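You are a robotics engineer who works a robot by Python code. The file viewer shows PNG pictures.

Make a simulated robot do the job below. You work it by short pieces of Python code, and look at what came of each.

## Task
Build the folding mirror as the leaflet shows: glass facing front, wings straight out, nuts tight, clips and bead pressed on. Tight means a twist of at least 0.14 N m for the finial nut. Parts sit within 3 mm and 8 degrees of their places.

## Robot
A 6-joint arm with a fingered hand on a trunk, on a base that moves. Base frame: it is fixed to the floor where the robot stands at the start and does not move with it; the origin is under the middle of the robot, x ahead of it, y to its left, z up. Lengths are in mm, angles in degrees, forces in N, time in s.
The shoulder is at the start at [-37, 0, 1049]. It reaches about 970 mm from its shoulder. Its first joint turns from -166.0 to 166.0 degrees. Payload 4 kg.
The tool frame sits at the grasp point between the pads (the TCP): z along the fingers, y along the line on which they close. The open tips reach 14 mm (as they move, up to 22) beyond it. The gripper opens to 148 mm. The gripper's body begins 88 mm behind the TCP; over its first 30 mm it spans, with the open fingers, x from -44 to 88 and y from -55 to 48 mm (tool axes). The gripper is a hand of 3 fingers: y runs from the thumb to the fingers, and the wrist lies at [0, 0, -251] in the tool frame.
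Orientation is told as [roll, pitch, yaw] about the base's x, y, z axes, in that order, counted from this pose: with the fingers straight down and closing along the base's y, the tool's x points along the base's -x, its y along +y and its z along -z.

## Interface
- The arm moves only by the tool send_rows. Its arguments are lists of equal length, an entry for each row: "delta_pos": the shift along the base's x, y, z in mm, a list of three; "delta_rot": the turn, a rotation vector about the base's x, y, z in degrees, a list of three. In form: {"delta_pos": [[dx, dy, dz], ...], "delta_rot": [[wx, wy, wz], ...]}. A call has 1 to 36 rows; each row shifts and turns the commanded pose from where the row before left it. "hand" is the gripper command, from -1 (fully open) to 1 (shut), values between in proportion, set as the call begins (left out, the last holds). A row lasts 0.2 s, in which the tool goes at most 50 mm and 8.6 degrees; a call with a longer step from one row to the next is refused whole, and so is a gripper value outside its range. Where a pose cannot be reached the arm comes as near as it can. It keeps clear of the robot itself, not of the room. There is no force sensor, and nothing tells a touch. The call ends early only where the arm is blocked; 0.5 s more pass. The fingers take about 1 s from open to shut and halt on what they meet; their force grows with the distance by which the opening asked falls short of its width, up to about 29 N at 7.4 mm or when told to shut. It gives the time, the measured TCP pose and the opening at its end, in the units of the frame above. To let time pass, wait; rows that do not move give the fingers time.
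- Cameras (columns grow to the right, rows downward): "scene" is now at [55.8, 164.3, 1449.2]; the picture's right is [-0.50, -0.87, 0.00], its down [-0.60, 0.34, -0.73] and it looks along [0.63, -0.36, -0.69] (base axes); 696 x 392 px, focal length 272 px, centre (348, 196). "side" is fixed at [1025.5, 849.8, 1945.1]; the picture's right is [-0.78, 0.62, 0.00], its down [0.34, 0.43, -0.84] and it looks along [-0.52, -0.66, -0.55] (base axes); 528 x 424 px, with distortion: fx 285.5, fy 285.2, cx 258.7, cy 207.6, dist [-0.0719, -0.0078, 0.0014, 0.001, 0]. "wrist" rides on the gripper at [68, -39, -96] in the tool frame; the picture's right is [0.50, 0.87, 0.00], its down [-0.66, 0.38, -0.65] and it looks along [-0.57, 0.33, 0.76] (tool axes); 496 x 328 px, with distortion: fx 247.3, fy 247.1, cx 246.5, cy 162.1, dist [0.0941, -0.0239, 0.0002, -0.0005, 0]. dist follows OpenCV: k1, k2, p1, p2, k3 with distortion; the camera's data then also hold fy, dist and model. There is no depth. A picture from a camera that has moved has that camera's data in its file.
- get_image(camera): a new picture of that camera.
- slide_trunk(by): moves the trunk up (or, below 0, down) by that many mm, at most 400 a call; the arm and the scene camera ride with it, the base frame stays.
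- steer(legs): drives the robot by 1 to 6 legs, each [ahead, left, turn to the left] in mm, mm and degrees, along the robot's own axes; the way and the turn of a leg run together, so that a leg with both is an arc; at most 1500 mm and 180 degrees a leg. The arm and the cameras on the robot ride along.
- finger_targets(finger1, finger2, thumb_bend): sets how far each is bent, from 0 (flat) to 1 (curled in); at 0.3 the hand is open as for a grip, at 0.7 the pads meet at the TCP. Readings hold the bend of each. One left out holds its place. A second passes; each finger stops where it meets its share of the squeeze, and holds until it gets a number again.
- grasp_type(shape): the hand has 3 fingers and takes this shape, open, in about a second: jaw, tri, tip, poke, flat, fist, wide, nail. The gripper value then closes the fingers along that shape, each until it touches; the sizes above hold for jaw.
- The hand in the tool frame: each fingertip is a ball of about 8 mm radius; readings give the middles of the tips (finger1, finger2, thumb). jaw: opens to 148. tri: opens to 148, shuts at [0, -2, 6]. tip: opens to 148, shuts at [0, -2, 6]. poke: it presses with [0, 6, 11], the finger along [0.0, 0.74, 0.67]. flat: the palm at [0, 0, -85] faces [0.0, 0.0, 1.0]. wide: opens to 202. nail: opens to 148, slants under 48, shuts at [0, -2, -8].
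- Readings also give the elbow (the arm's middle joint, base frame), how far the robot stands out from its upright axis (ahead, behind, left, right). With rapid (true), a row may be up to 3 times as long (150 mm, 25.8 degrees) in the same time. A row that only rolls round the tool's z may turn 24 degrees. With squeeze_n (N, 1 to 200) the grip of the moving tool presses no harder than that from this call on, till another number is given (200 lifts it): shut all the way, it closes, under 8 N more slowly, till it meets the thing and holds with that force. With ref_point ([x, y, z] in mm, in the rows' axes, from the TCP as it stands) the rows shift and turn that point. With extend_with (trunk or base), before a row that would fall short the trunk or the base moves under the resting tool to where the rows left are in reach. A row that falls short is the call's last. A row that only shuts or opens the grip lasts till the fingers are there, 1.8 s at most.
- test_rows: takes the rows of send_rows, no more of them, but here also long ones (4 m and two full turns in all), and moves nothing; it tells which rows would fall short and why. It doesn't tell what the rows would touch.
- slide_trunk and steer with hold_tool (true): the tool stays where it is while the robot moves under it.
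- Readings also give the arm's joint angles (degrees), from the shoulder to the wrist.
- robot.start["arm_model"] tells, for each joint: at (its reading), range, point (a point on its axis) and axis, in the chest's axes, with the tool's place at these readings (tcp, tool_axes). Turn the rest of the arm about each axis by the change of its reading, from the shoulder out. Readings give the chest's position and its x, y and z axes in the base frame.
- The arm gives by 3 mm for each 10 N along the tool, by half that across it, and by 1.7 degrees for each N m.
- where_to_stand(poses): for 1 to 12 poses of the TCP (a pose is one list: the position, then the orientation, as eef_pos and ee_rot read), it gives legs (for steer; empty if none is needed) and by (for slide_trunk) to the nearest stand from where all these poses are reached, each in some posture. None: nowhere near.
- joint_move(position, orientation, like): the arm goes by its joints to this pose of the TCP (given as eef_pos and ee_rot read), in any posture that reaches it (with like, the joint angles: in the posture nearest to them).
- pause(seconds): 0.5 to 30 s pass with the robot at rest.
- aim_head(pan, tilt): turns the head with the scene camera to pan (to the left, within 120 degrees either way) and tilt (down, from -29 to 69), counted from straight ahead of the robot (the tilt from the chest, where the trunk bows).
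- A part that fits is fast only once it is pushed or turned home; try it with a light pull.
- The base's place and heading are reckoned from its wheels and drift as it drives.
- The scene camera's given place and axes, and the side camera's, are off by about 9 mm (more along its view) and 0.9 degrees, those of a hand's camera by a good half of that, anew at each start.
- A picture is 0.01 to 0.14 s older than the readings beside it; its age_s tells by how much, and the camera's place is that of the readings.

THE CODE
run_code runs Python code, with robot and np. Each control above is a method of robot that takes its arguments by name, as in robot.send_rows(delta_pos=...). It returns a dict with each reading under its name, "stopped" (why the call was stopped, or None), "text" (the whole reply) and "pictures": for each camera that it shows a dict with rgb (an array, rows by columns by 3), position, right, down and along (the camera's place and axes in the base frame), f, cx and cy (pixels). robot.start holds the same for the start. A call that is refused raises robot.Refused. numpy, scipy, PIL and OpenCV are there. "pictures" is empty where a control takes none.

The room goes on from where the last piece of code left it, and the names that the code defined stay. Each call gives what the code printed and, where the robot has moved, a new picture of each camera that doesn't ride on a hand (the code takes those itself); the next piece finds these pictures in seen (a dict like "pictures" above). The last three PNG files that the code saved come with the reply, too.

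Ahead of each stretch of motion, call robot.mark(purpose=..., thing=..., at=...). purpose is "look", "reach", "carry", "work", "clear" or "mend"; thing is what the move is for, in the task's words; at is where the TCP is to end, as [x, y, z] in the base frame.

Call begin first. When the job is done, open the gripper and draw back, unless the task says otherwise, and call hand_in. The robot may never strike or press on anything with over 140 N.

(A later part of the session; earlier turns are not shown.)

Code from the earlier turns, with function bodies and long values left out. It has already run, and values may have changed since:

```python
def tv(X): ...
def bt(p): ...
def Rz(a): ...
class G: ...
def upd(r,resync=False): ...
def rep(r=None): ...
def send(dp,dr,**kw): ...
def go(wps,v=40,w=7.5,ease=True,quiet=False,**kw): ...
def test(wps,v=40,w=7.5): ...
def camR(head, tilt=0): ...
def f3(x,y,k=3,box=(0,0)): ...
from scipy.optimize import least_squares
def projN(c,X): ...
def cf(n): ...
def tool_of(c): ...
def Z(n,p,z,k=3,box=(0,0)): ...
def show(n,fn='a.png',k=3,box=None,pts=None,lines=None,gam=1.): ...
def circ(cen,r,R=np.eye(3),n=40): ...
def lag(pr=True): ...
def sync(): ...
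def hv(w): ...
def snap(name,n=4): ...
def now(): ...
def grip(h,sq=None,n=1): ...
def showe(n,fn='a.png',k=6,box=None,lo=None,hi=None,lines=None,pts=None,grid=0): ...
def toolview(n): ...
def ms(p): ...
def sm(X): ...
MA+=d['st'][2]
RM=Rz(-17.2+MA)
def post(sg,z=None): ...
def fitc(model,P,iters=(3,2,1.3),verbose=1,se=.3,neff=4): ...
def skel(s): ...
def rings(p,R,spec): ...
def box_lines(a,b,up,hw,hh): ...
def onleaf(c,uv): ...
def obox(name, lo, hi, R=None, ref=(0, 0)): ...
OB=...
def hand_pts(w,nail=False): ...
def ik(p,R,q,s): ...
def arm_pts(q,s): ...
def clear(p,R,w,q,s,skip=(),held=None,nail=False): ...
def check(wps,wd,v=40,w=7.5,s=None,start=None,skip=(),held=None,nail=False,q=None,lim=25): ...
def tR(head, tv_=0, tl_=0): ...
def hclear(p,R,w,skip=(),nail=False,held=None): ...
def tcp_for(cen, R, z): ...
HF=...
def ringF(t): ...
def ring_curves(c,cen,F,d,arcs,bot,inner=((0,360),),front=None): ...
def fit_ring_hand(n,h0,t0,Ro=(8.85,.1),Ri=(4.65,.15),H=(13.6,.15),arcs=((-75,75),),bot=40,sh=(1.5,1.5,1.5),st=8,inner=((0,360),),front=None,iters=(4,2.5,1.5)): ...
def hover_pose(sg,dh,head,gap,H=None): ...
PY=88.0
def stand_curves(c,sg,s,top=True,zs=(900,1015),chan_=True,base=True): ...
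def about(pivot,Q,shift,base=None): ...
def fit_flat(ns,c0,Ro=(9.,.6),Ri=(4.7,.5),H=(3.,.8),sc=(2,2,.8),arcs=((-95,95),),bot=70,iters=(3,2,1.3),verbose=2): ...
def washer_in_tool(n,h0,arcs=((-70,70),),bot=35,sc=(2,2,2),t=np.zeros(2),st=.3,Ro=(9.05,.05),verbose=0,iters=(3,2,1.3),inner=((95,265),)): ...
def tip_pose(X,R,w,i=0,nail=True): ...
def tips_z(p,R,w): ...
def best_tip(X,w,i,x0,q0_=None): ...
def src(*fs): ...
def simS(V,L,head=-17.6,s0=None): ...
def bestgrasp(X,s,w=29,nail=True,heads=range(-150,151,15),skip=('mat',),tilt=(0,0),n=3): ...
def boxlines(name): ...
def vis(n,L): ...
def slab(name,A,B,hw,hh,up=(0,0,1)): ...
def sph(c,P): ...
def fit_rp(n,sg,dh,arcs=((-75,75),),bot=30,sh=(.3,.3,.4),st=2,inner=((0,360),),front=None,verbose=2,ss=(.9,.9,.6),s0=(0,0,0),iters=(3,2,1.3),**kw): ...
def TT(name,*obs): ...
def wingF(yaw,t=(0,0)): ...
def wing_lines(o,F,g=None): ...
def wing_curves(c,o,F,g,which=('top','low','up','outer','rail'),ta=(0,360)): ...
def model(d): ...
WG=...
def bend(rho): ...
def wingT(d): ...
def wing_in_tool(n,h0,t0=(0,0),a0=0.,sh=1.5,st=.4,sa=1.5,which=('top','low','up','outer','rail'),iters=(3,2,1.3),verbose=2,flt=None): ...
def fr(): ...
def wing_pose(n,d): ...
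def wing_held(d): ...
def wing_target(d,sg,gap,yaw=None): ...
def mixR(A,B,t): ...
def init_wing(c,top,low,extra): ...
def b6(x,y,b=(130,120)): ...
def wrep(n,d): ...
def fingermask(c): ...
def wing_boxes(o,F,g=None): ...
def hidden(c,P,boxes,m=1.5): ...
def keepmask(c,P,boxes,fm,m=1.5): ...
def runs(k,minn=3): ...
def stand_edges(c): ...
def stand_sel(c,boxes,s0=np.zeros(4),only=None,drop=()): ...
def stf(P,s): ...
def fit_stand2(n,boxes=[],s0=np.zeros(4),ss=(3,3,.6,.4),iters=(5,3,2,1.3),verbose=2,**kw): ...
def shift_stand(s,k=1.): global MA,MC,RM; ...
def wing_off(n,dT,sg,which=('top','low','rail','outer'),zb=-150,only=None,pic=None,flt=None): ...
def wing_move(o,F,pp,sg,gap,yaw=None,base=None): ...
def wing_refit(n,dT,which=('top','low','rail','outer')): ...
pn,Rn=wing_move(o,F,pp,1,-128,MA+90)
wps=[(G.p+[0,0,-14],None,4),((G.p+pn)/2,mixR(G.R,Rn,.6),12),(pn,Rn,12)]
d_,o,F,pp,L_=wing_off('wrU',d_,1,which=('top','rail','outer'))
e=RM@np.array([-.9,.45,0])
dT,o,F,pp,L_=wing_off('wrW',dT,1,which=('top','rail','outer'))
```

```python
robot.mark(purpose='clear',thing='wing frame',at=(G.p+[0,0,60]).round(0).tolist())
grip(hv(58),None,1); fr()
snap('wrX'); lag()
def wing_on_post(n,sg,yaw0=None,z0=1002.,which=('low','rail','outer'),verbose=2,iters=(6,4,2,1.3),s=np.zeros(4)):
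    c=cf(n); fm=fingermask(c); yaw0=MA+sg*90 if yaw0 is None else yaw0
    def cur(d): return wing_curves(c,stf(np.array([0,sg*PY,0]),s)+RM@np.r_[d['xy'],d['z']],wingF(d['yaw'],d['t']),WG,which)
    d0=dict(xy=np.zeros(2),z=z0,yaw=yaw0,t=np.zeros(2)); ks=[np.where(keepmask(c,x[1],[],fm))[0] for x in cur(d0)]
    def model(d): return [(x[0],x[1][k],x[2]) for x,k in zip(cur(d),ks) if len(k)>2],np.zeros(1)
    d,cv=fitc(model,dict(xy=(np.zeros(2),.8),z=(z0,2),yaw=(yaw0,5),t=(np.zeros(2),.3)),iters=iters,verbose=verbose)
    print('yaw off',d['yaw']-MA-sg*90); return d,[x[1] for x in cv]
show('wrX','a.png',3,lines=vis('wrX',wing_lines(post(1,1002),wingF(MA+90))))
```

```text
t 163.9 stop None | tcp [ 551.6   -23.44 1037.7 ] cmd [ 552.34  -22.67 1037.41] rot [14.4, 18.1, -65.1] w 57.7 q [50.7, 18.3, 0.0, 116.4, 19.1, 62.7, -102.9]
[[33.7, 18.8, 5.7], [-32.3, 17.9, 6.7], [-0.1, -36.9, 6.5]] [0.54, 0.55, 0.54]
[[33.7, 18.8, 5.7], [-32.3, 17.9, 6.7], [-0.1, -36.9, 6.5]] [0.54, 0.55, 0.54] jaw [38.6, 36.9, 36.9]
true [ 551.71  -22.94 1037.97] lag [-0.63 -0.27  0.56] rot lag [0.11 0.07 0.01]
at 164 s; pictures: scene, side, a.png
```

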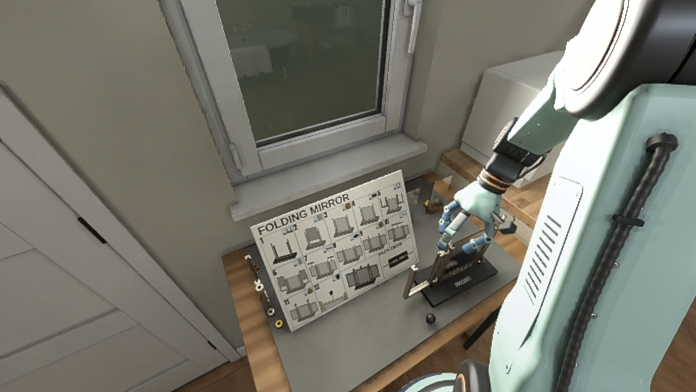

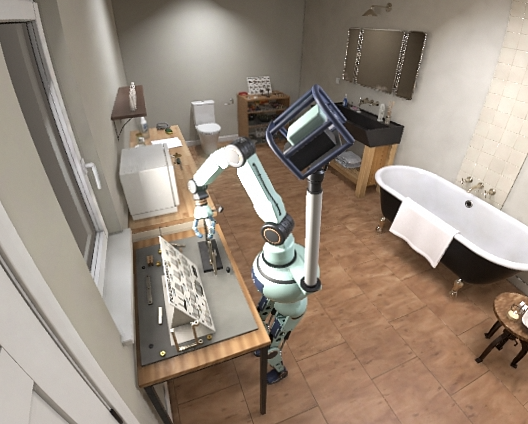

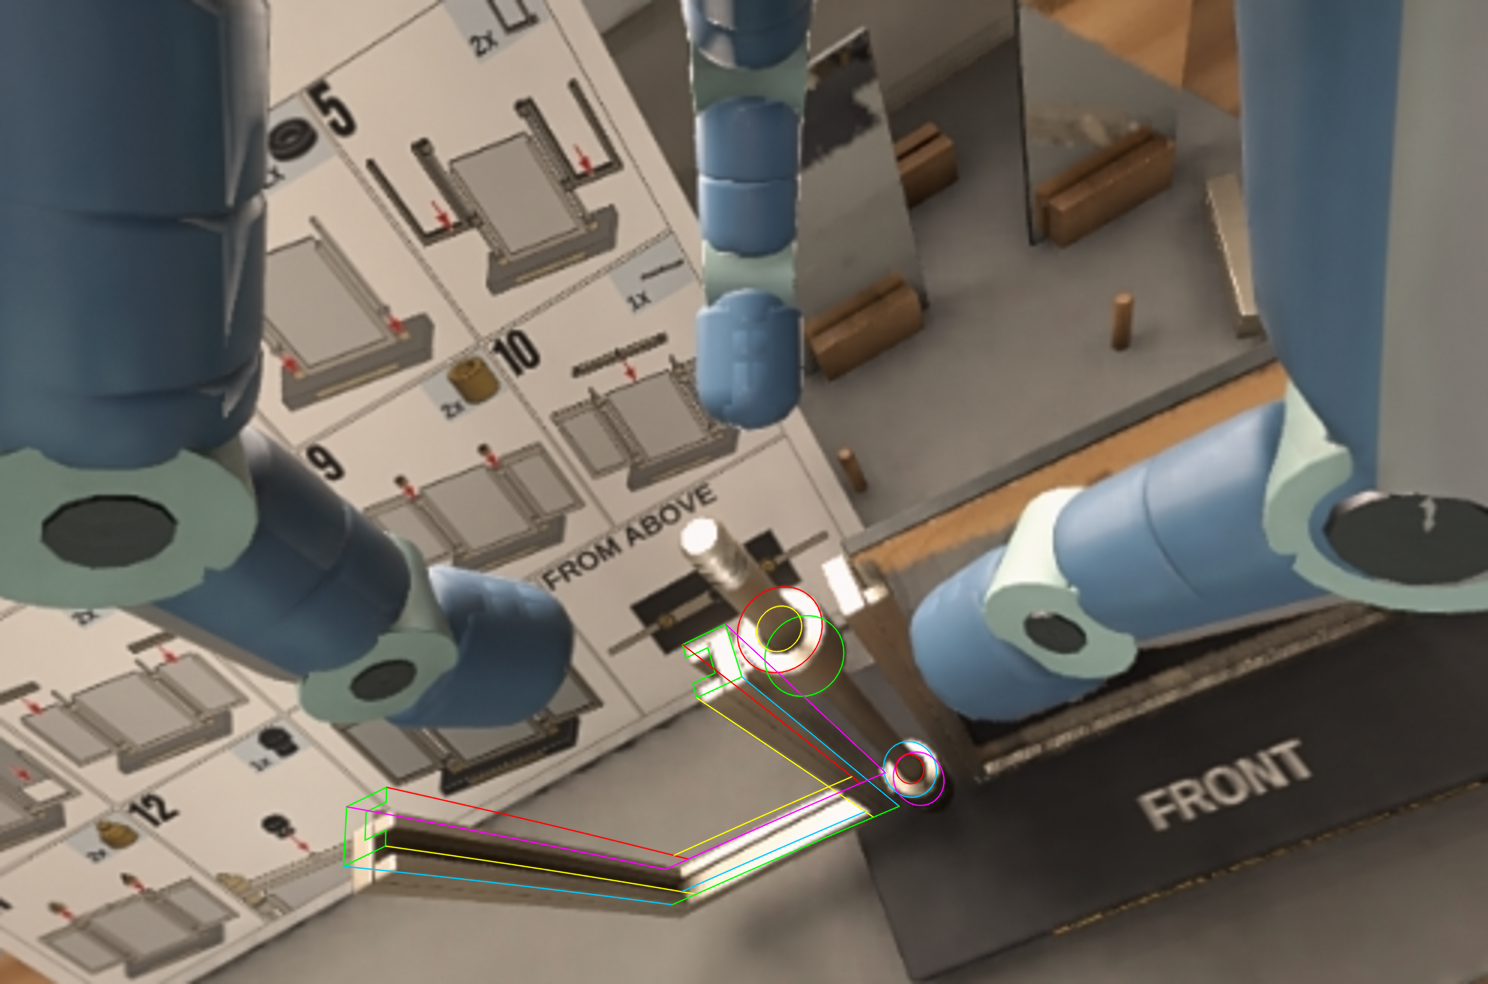

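```python
s_,L2=fit_stand2('wrX',wing_boxes(post(1,1002),wingF(MA+92.5)),ss=(1.5,1.5,.5,.3),iters=(3,2,1.3))
dL,L_=wing_on_post('wrX',1,MA+92.5,1001,s=s_,which=('top','low','up','rail','outer'))
showe('wrX','a.png',5,(100,160,340,328),lines=L_+L2,lo=0,hi=255)
```

```text
cost 61.6 s [-0.16 -0.27 -0.87 -0.38]+-[0.37 0.1  0.44 0.24]
  by1:0.46/0.46(n11,S42); pt1:0.95/0.95(n9,S98); ps1:-0.06/0.71(n4,S109); ps1:0.32/0.32(n14,S17); ps1:0.78/0.78(n4,S110); ps1:-0.00/0.05(n13,S35); co1:0.58/0.58(n5,S104); cs1:0.03/0.14(n4,S150)
cost 26.5 xy [-0.18  0.03]+-[0.11 0.09] | z 1001.19+-0.17 | yaw 88.62+-0.07 | t [-0.25  0.02]+-[0.07 0.05]
  To:0.13/0.39(n22,S134); Ti:-0.34/0.41(n30,S180); Lo:-0.16/0.16(n13,S177); Li:-0.20/0.20(n13,S184); Uf:0.01/0.12(n5,S155); Ue1:-0.01/0.01(n3,S117); Ue2:-0.16/0.16(n3,S98); Ob:-0.04/0.05(n5,S64); Of:0.03/0.05(n5,S116); Oe:-0.02/0.07(n6,S76); Oe1:0.13/0.13(n3,S190); Oe2:0.12/0.12(n3,S146); Rb:-0.11/0.11(n12,S140); Rf:0.09/0.09(n12,S186)
yaw off 2.9270338551812216
at 164 s; pictures: a.png
```

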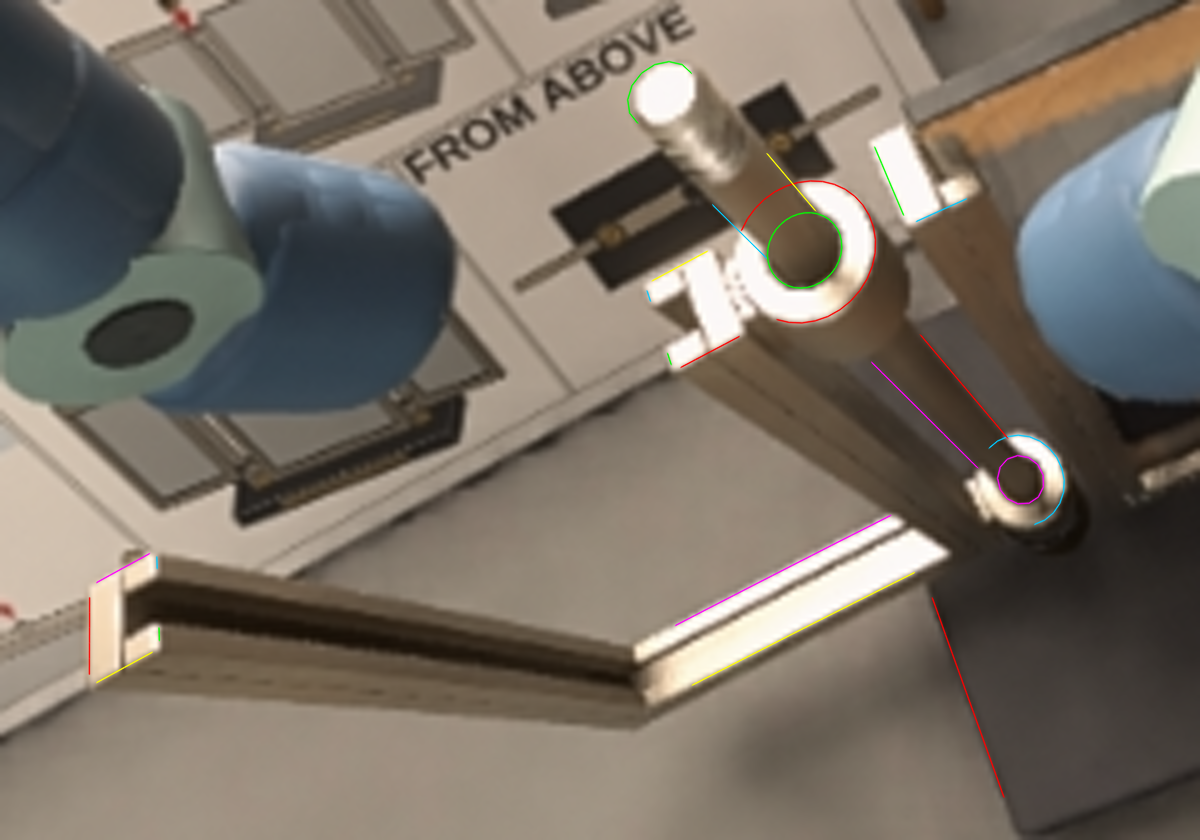

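```python
sync()
def add_wing(name,sg,yaw,top=1002.):
    F=wingF(yaw); OB[name]=(name,post(sg,0)+F@np.array([45.5,0,(851+top)/2]),F,np.array([54.5,6,(top-851)/2]))
add_wing('wL',1,dL['yaw'])
OB['mirror']=('mirror',ms((0,0,926.5)),RM,np.array([6,75,91.5]))
for sg in(1,-1): OB['post%d'%sg]=('post',post(sg,940),RM,np.array([4,4,102.1]))
p0=tv(G.p); Rg=camR(-122.6); R0_=G.R.copy()
wps=[(bt((p0[0],p0[1],1075)),mixR(R0_,Rg,.03),20),(bt((600,200,1085)),mixR(R0_,Rg,.5)),(bt((670,400,1050)),mixR(R0_,Rg,.95)),(bt((701,404,1012)),Rg,25)]
check(wps,58,lim=50); test(wps)
print(clear(bt((701,404.5,961)),Rg,12,[-22,31,0,103,-4,41,87],G.s,skip=('wingLa',))[:4])
```

```text
true [ 551.71  -22.94 1037.97] lag [-0.63 -0.27  0.56] rot lag [0.11 0.07 0.01]
   mirror:11.1 finger@[552.0, -23.0, 1038.0]; post1:14.9 finger@[552.0, -23.0, 1038.0]; leaf:18.4 finger@[701.0, 404.0, 1012.0]; wL:26.5 finger@[552.0, -23.0, 1038.0]; wingLa:33.8 finger@[701.0, 404.0, 1012.0]
   q end [-25.  22.   0. 110.  -3.  44.  89.]
19 every row is in reach
fingertips at the last pose, as now bent (base frame): [[825.0, 166.0, 1006.0], [761.0, 155.0, 1006.0], [782.0, 215.0, 1006.0]]
[(16.3, 'leaf', 'finger'), (48.9, 'wingLb', 'finger'), (86.7, 'gus1', 'body-88'), (120.6, 'sp2', 'finger')]
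at 164 s; pictures: scene, side
```

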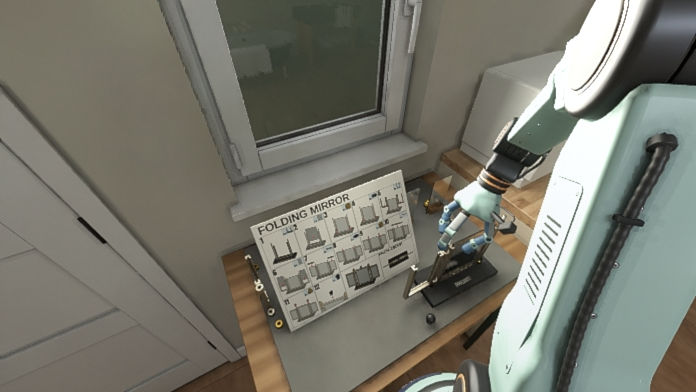

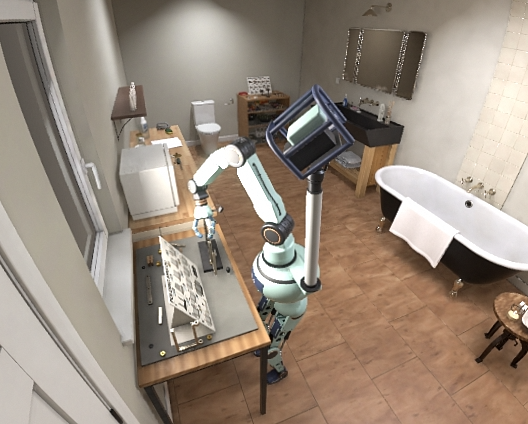

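```python
robot.mark(purpose='reach',thing='wing frame',at=bt((701,404,961)).round(0).tolist())
go(wps)
snap('wlA'); lag()
show('wlA','a.png',3,lines=vis('wlA',wing_lines(bt((711,404,962.3)),wingF(-2.6))))
```

```text
t 168.1 stop None | tcp [ 702.29  403.83 1010.  ] cmd [ 701.  404. 1012.] rot [-0.1, -0.4, -169.7] w 57.8 q [-25.0, 22.2, 0.0, 109.3, -2.5, 44.8, 89.0]
true [ 701.69  403.72 1009.93] lag [ 0.69 -0.28 -2.07] rot lag [-0.05  0.4  -0.05]
at 168 s; pictures: scene, side, a.png
```

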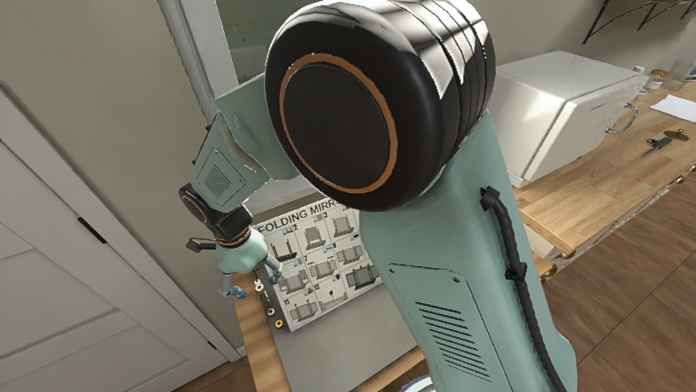

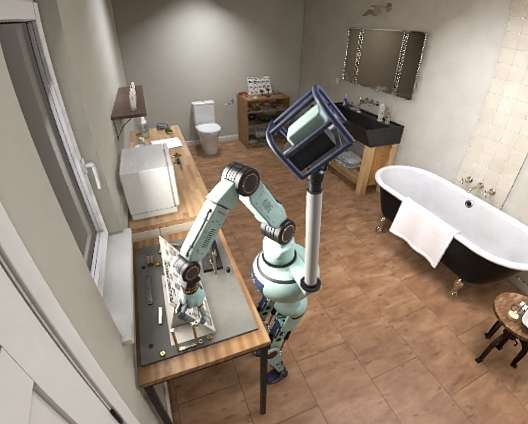

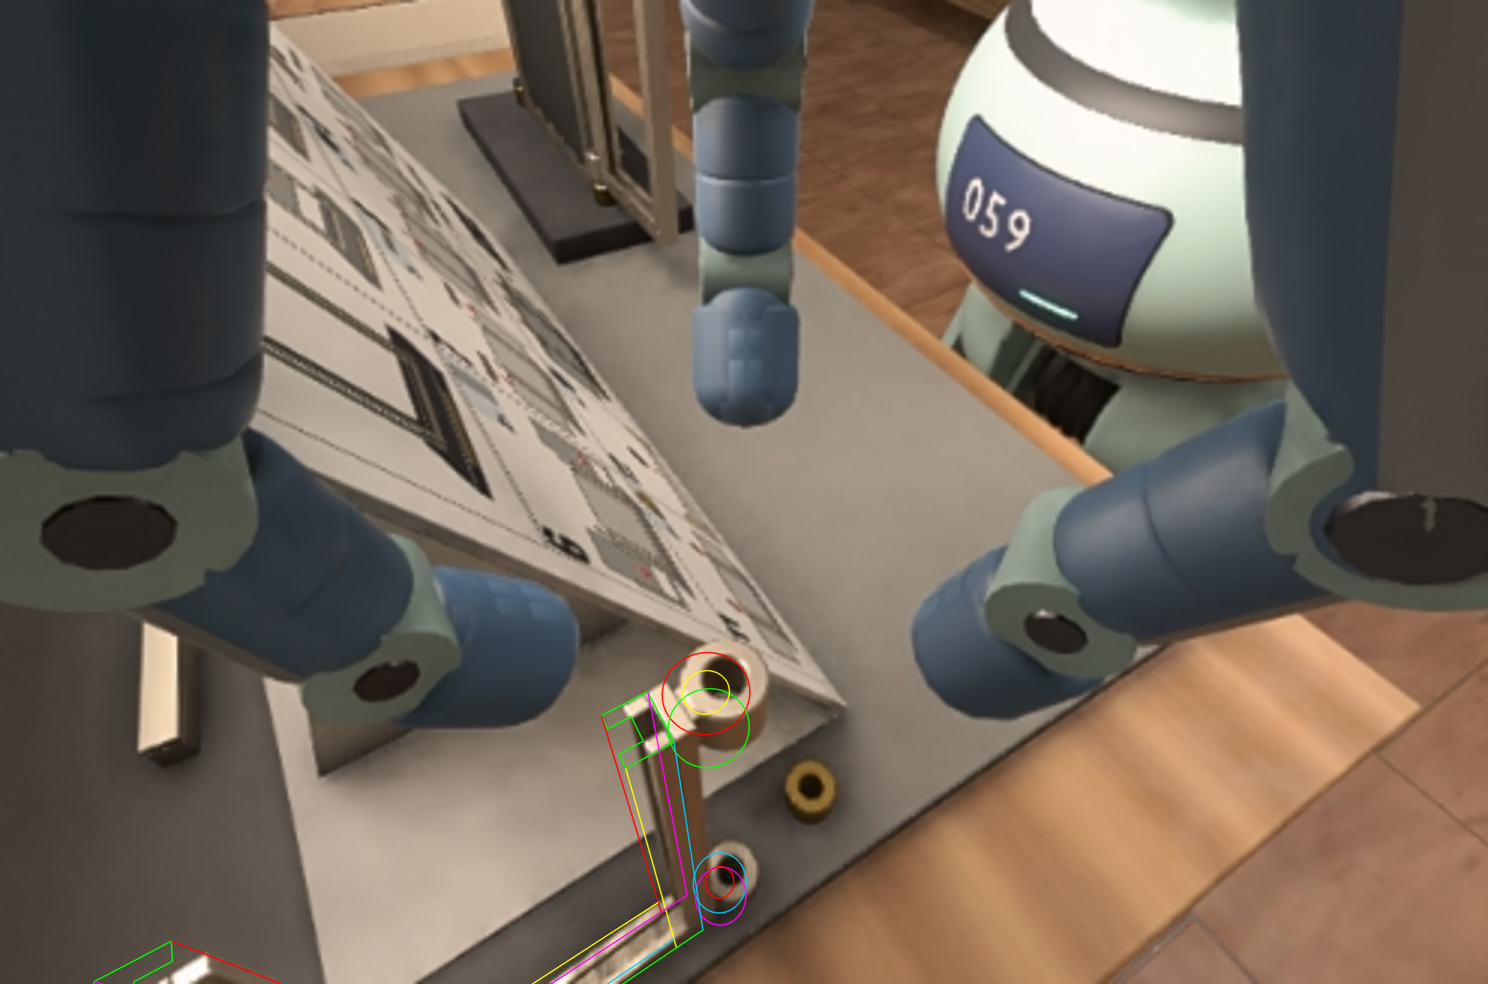

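```python
c=toolview('wlA')
def init_wing(c,top,low,extra,z0=1.,x0=None):
    def res(x):
        d=dict(h=x[:3],t=x[3:5],a=x[5]); o=HF@d['h']; F=wingT(d); r=[]
        for P,px in [((0,0,0),top),((0,0,-134.1),low)]+extra: r+=list(projN(c,(o+F@np.array(P,float))[None])[0]-np.array(f3(*px)))
        return np.r_[r,(x[2]-z0)/1]
    S=least_squares(res,x0 or [2,3,z0,0,0,0]); print(S.x,S.fun.round(1)); x=S.x; return dict(h=x[:3],t=x[3:5],a=x[5])
d0=init_wing(c,(724,679),(730,872),[((19.8,5.85,0),(648,751)),((19.8,-5.85,0),(622,711)),((90,-5.85,0),(207,956))],z0=-47.6)
dT,L_=wing_in_tool('wlA',d0['h'],d0['t'],d0['a'],st=.5,sa=3,iters=(3,2,1.3))
o,F=wing_pose('wlA',dT); yaw2=np.degrees(np.arctan2(F[1,0],F[0,0]))+17.2; print(tv(o),yaw2,np.degrees(F[2,:2]))
showe('wlA','a.png',7,(160,200,300,328),lines=L_,lo=0,hi=255)
showe('wlA','b.png',12,(30,195,90,270))
print('spacer2',Z('wlA',(810,785),825.6),'leaf corner',Z('wlA',(846,707),814))
```

```text
[ -2.29   4.66 -47.89   0.2    0.38   3.65] [ 0.4  0.5 -0.1 -0.1 -0.7 -1.7  0.3  1.4  0.1  0.1 -0.3]
cost 21.3 h [ -2.49   4.44 -47.34]+-[0.09 0.07 0.16] | t [0.29 0.06]+-[0.06 0.05] | a 3.31+-0.09
  To:0.25/0.59(n25,S99); Ti:-0.13/0.21(n36,S141); Lo:-0.04/0.08(n15,S86); Li:0.00/0.02(n14,S105); Ub:0.29/0.29(n5,S131); Uf:-0.25/0.25(n5,S159); Ue1:-0.07/0.07(n3,S195); Ue2:-0.10/0.10(n3,S150); Ob:0.02/0.05(n2,S180); Oe2:0.09/0.09(n3,S156); Rb:0.06/0.14(n6,S148); Rf:-0.14/0.14(n3,S162)
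[706.44 403.39 962.56] 0.8609915089381701 [-0.13 -0.16]
spacer2 [666.91 394.45 825.6 ] leaf corner [633.11 374.28 814.  ]
at 168 s; pictures: a.png, b.png
```

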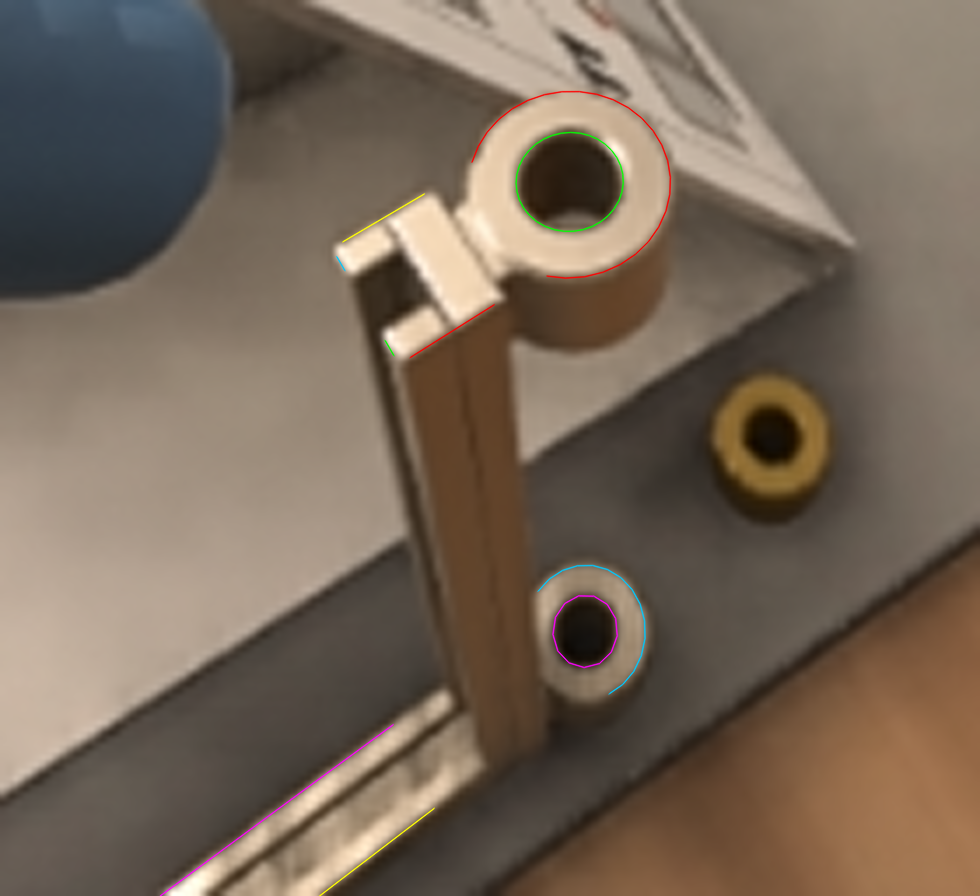

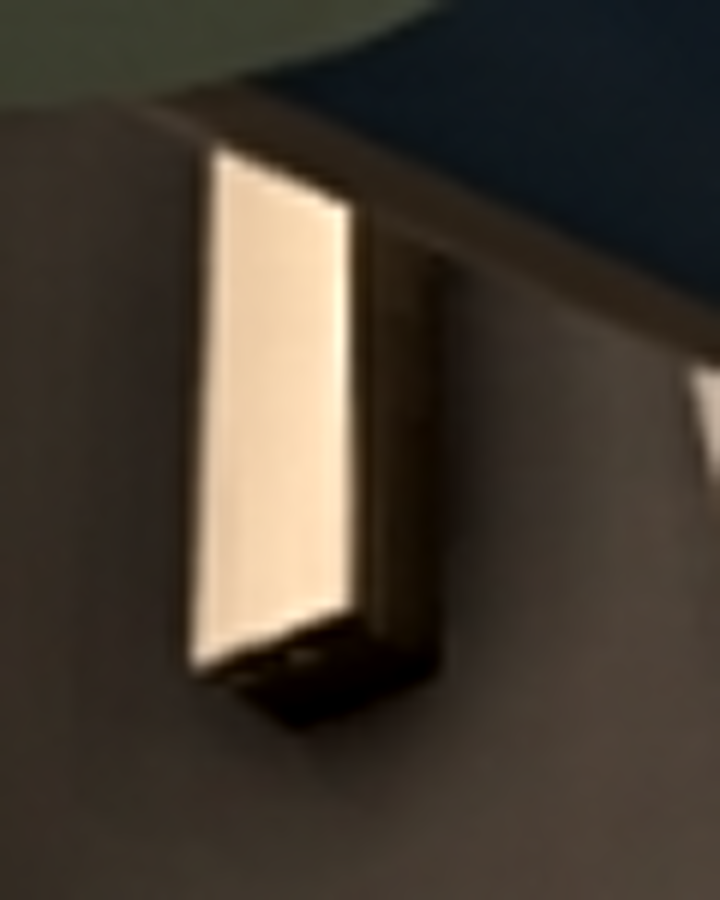

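```python
upd(robot.finger_targets(finger1=.515,finger2=.678,thumb_bend=.678)); fr()
R=camR(yaw2-120); e=G.p-now()[0]; e[2]=0
p=o-10.5*F[:,0]+e; p[2]=982
go([(p,R,8)]); fr()
snap('wlB'); lag()
pT,RT=tool_of('wlB'); h0=(o-pT)@RT@HF
dT,L_=wing_in_tool('wlB',h0,(0,0),0.,st=.5,sa=2)
print('ring centre along u, across',dT['h']@Rz(120))
show('wlB','a.png',3,lines=L_)
```

```text
[[37.1, 20.7, 6.0], [-12.5, 6.7, 5.3], [-0.1, -14.2, 6.1]] [0.51, 0.67, 0.67] fingers [42.5, 14.2, 14.2]
t 170.6 stop None | tcp [694.54 403.84 980.7 ] cmd [695.42 403.52 982.  ] rot [0.0, -0.3, -166.2] w 36.1 q [-25.4, 24.4, 0.0, 111.7, -3.3, 40.0, 86.7]
[[37.1, 20.7, 6.0], [-12.5, 6.7, 5.3], [-0.1, -14.2, 6.1]] [0.51, 0.67, 0.67] fingers [42.5, 14.2, 14.2]
true [695.06 404.2  980.89] lag [-0.36  0.68 -1.11] rot lag [-0.19  0.22 -0.02]
cost 31.3 h [ -5.29   9.57 -18.34]+-[0.1  0.07 0.13] | t [0.05 0.21]+-[0.06 0.06] | a 0.06+-0.2
  To:0.35/0.62(n27,S120); Ti:-0.33/0.41(n36,S157); Lo:-0.05/0.16(n15,S93); Li:0.05/0.06(n14,S109); Ub:0.52/0.52(n5,S184); Uf:-0.20/0.20(n5,S169); Ue1:0.09/0.09(n3,S207); Ue2:0.02/0.04(n3,S172); Oe2:0.12/0.23(n3,S120); Rb:0.10/0.10(n8,S159); Rf:-0.20/0.20(n4,S154)
ring centre along u, across [ 10.94  -0.2  -18.34]
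at 171 s; pictures: scene, side, a.png
```

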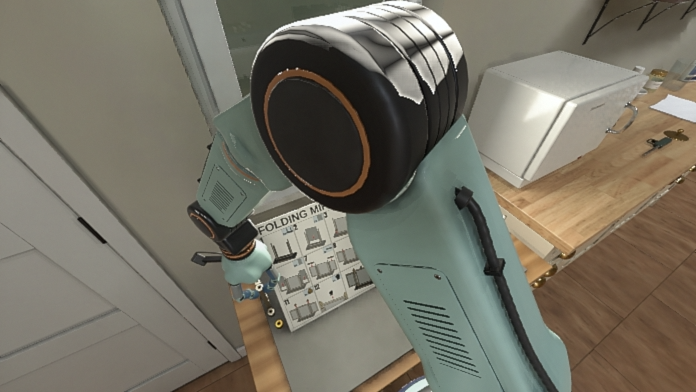

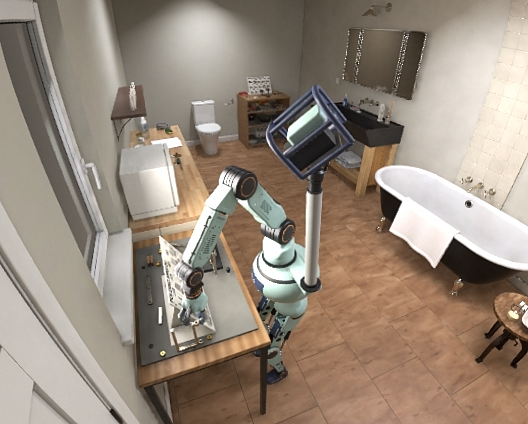

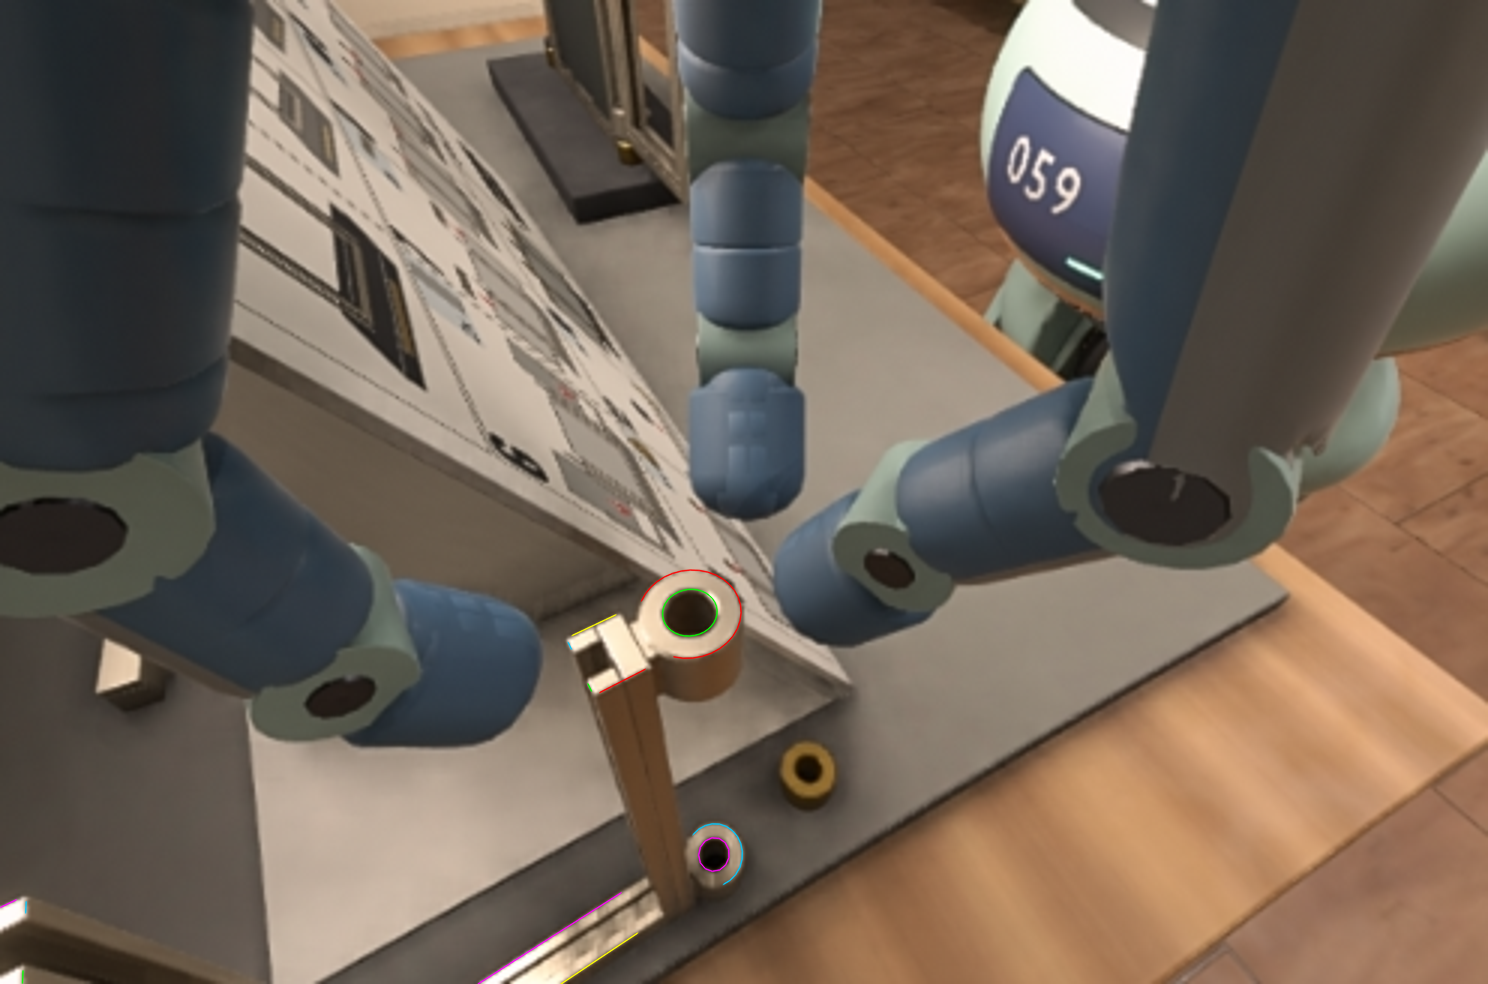

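```python
want=Rz(120)@np.array([10.0,0,1.8])
go([(G.p+G.R@HF@(dT['h']-want),None,7)])
snap('wlC'); lag()
dT,L_=wing_in_tool('wlC',want,dT['t'],dT['a'],st=.5,sa=2)
print('ring centre along u, across',dT['h']@Rz(120)); o,F=wrep('wlC',dT)
showe('wlC','a.png',6,(130,120,330,300),lines=L_,lo=0,hi=255)
```

```text
t 171.9 stop None | tcp [696.9  401.96 962.8 ] cmd [696.36 403.34 961.86] rot [0.0, -0.3, -166.2] w 36.1 q [-25.2, 26.7, 0.0, 112.0, -3.4, 37.4, 86.8]
true [696.58 402.14 962.22] lag [ 0.22 -1.2   0.36] rot lag [-0.17  0.2  -0.07]
cost 25.1 h [-4.51  8.57  0.43]+-[0.25 0.1  0.36] | t [-0.07  0.28]+-[0.07 0.07] | a 0.04+-0.17
  To:0.06/0.48(n25,S87); Ti:-0.01/0.38(n36,S137); Lo:-0.10/0.12(n15,S82); Li:0.05/0.14(n14,S92); Ub:0.15/0.15(n5,S161); Uf:-0.28/0.28(n5,S157); Ue1:0.06/0.09(n3,S197); Ue2:0.09/0.09(n3,S194); Rb:0.13/0.15(n10,S176); Rf:-0.09/0.09(n6,S153)
ring centre along u, across [ 9.68 -0.38  0.43]
ring top [123.68 515.44 962.62] bottom ring [123.33 515.7  812.62] bottom outer [222.6  524.96 812.4 ] top outer [222.95 524.7  962.4 ]
tilt in wing axes (about u, about w) 0.10925297373491179 0.1236750590307674 yaw 1.0247817395023588
tips in wing frame [[32.8, 1.0, -6.5], [-17.2, -11.7, -5.6], [-16.9, 12.6, -6.6]]
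at 172 s; pictures: scene, side, a.png
```

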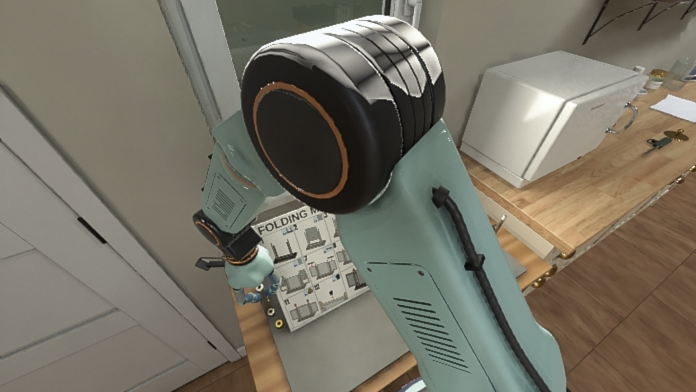

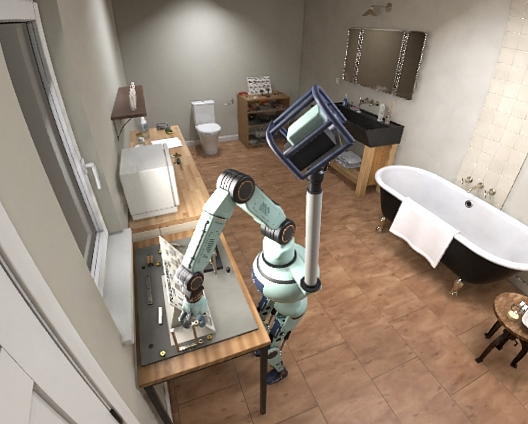

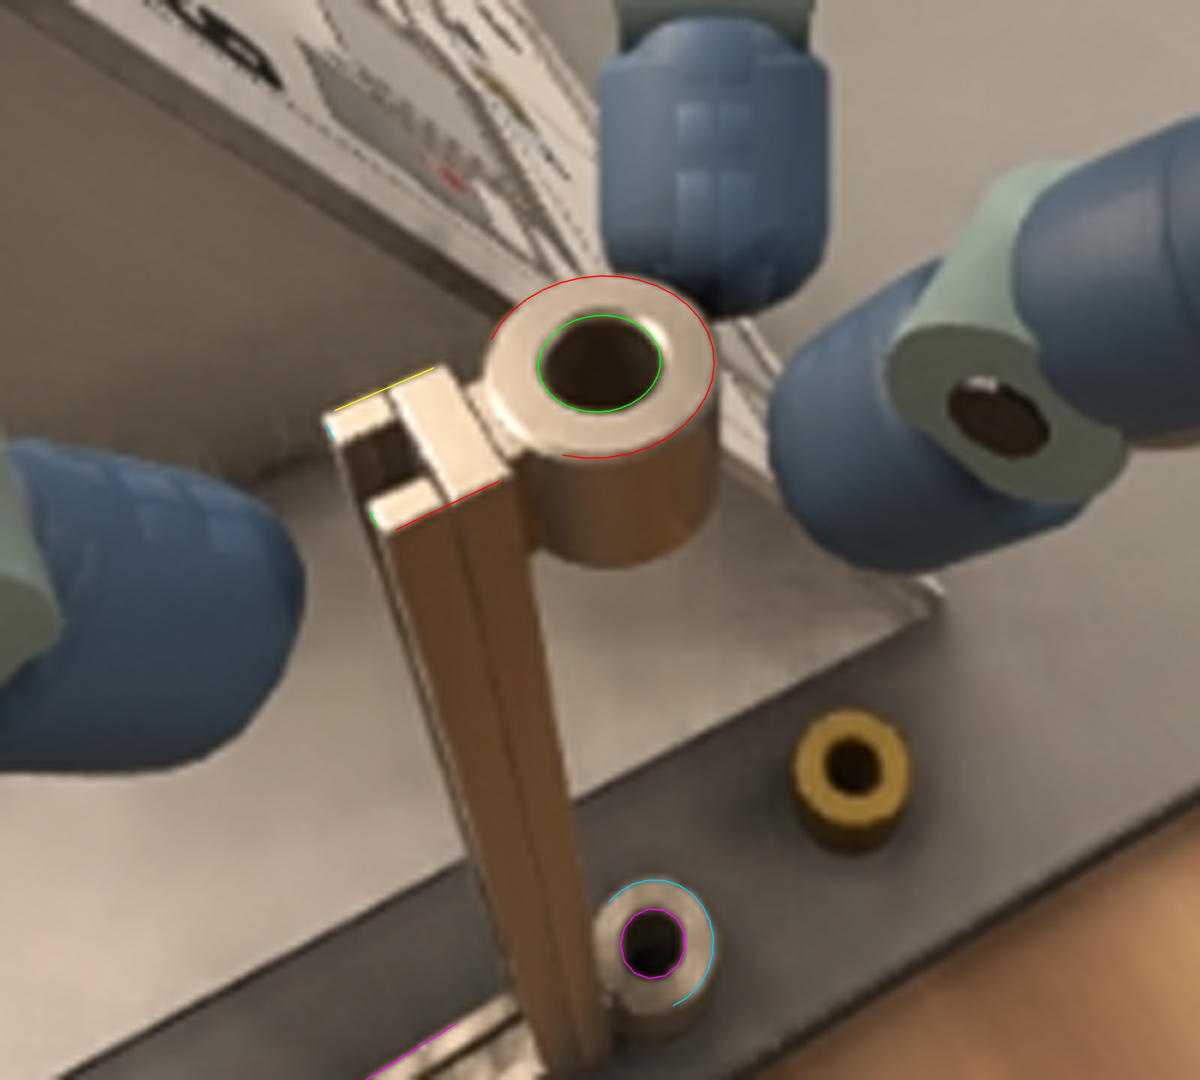

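```python
send([F@np.array([-.3,-.3,-1.6])],[[0,0,0]])
upd(robot.finger_targets(finger1=.63,finger2=.725,thumb_bend=.705)); fr()
snap('wlD'); lag()
dT=wing_refit('wlD',dT,which=('top','low','up','rail'))
dT,L_=wing_in_tool('wlD',dT['h'],dT['t'],dT['a'],st=2,sa=3,which=('top','low','up','rail'))
o,F=wrep('wlD',dT)
showe('wlD','a.png',6,(130,120,330,300),lines=L_,lo=0,hi=255)
```

```text
[[30.3, 17.0, 8.8], [-4.5, 2.2, 4.4], [0.2, -9.6, 6.1]] [0.55, 0.71, 0.7] fingers [34.7, 5.0, 9.6]
true [696.15 403.62 961.24] lag [0.09 0.59 0.98] rot lag [-0.1  -0.06 -0.08]
cost 19.7 h [-5.03  7.25  1.01]+-[0.24 0.09 0.33] | t [-0.14 -0.08]+-[0.07 0.07] | a -4.21+-0.16
  To:-0.01/0.33(n27,S84); Ti:-0.05/0.31(n36,S136); Lo:-0.19/0.22(n15,S73); Li:0.09/0.12(n14,S90); Ub:0.07/0.07(n5,S156); Uf:-0.18/0.27(n5,S147); Ue1:0.01/0.01(n3,S195); Ue2:0.09/0.09(n3,S177); Rb:0.10/0.10(n12,S176); Rf:-0.12/0.12(n7,S161)
ring top [122.15 517.92 962.26] bottom ring [121.92 517.63 812.26] bottom outer [221.6  519.49 812.1 ] top outer [221.84 519.78 962.1 ]
tilt in wing axes (about u, about w) -0.1082619350512119 0.09298453506502435 yaw -3.231722526801022
tips in wing frame [[25.9, 1.6, -9.7], [-11.2, -5.7, -5.4], [-13.9, 6.7, -7.1]]
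at 173 s; pictures: scene, side, a.png
```

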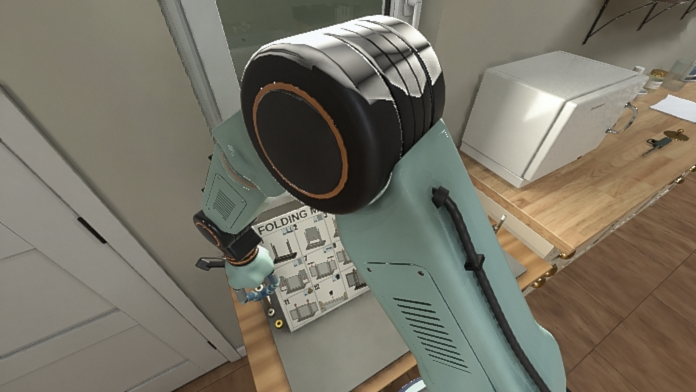

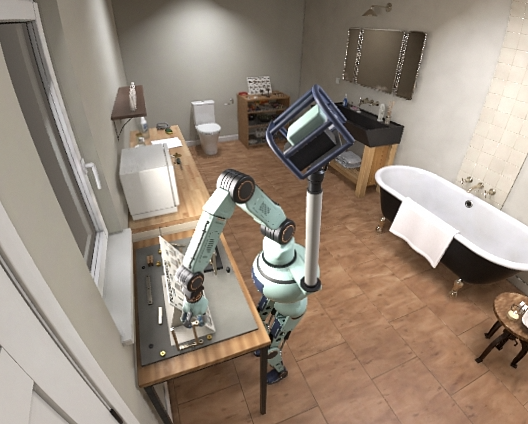

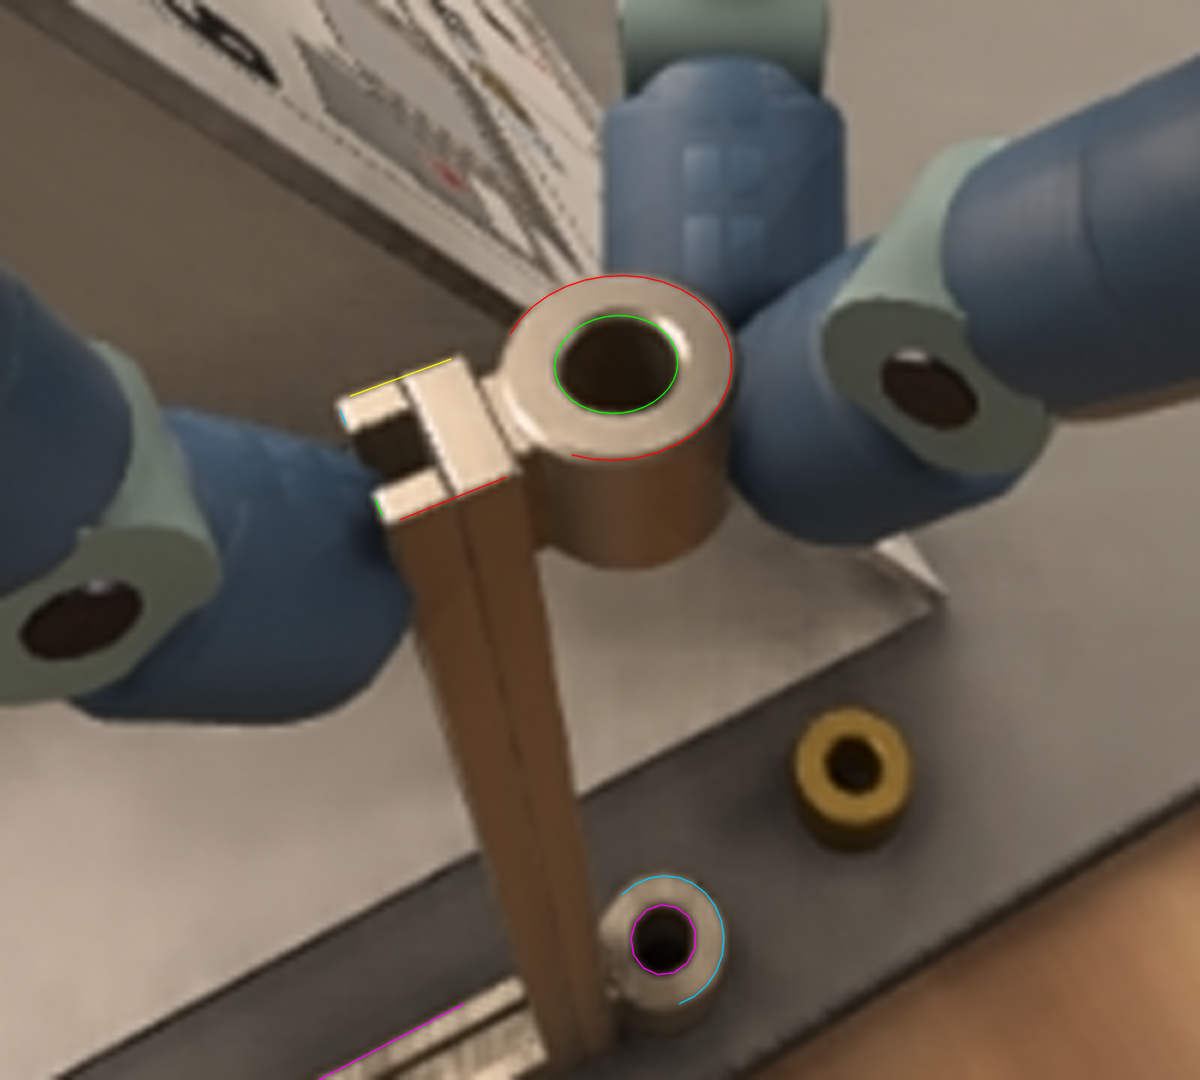

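```python
robot.mark(purpose='carry',thing='wing frame',at=(post(-1,1038)).round(0).tolist())
send([[0,0,0],[0,0,2],bt((1,0,4)),bt((2,1,6)),bt((3,3,8)),bt((2,3,8)),bt((0,1,4))],np.zeros((7,3))); rep(); fr()
snap('wlE'); lag()
show('wlE','a.png',3)
```

```text
t 175.5 stop None | tcp [702.93 411.25 991.4 ] cmd [704.07 411.04 992.26] rot [-0.1, -0.2, -166.3] w 21.5 q [-25.8, 24.6, 0.0, 109.1, -3.1, 42.5, 86.9]
[[26.0, 14.6, 9.3], [-4.5, 2.2, 4.4], [-0.1, -10.2, 7.4]] [0.57, 0.71, 0.7] fingers [29.8, 5.0, 10.2]
true [702.95 411.13 990.85] lag [-1.11  0.09 -1.42] rot lag [-0.12  0.22 -0.09]
at 176 s; pictures: scene, side, a.png
```

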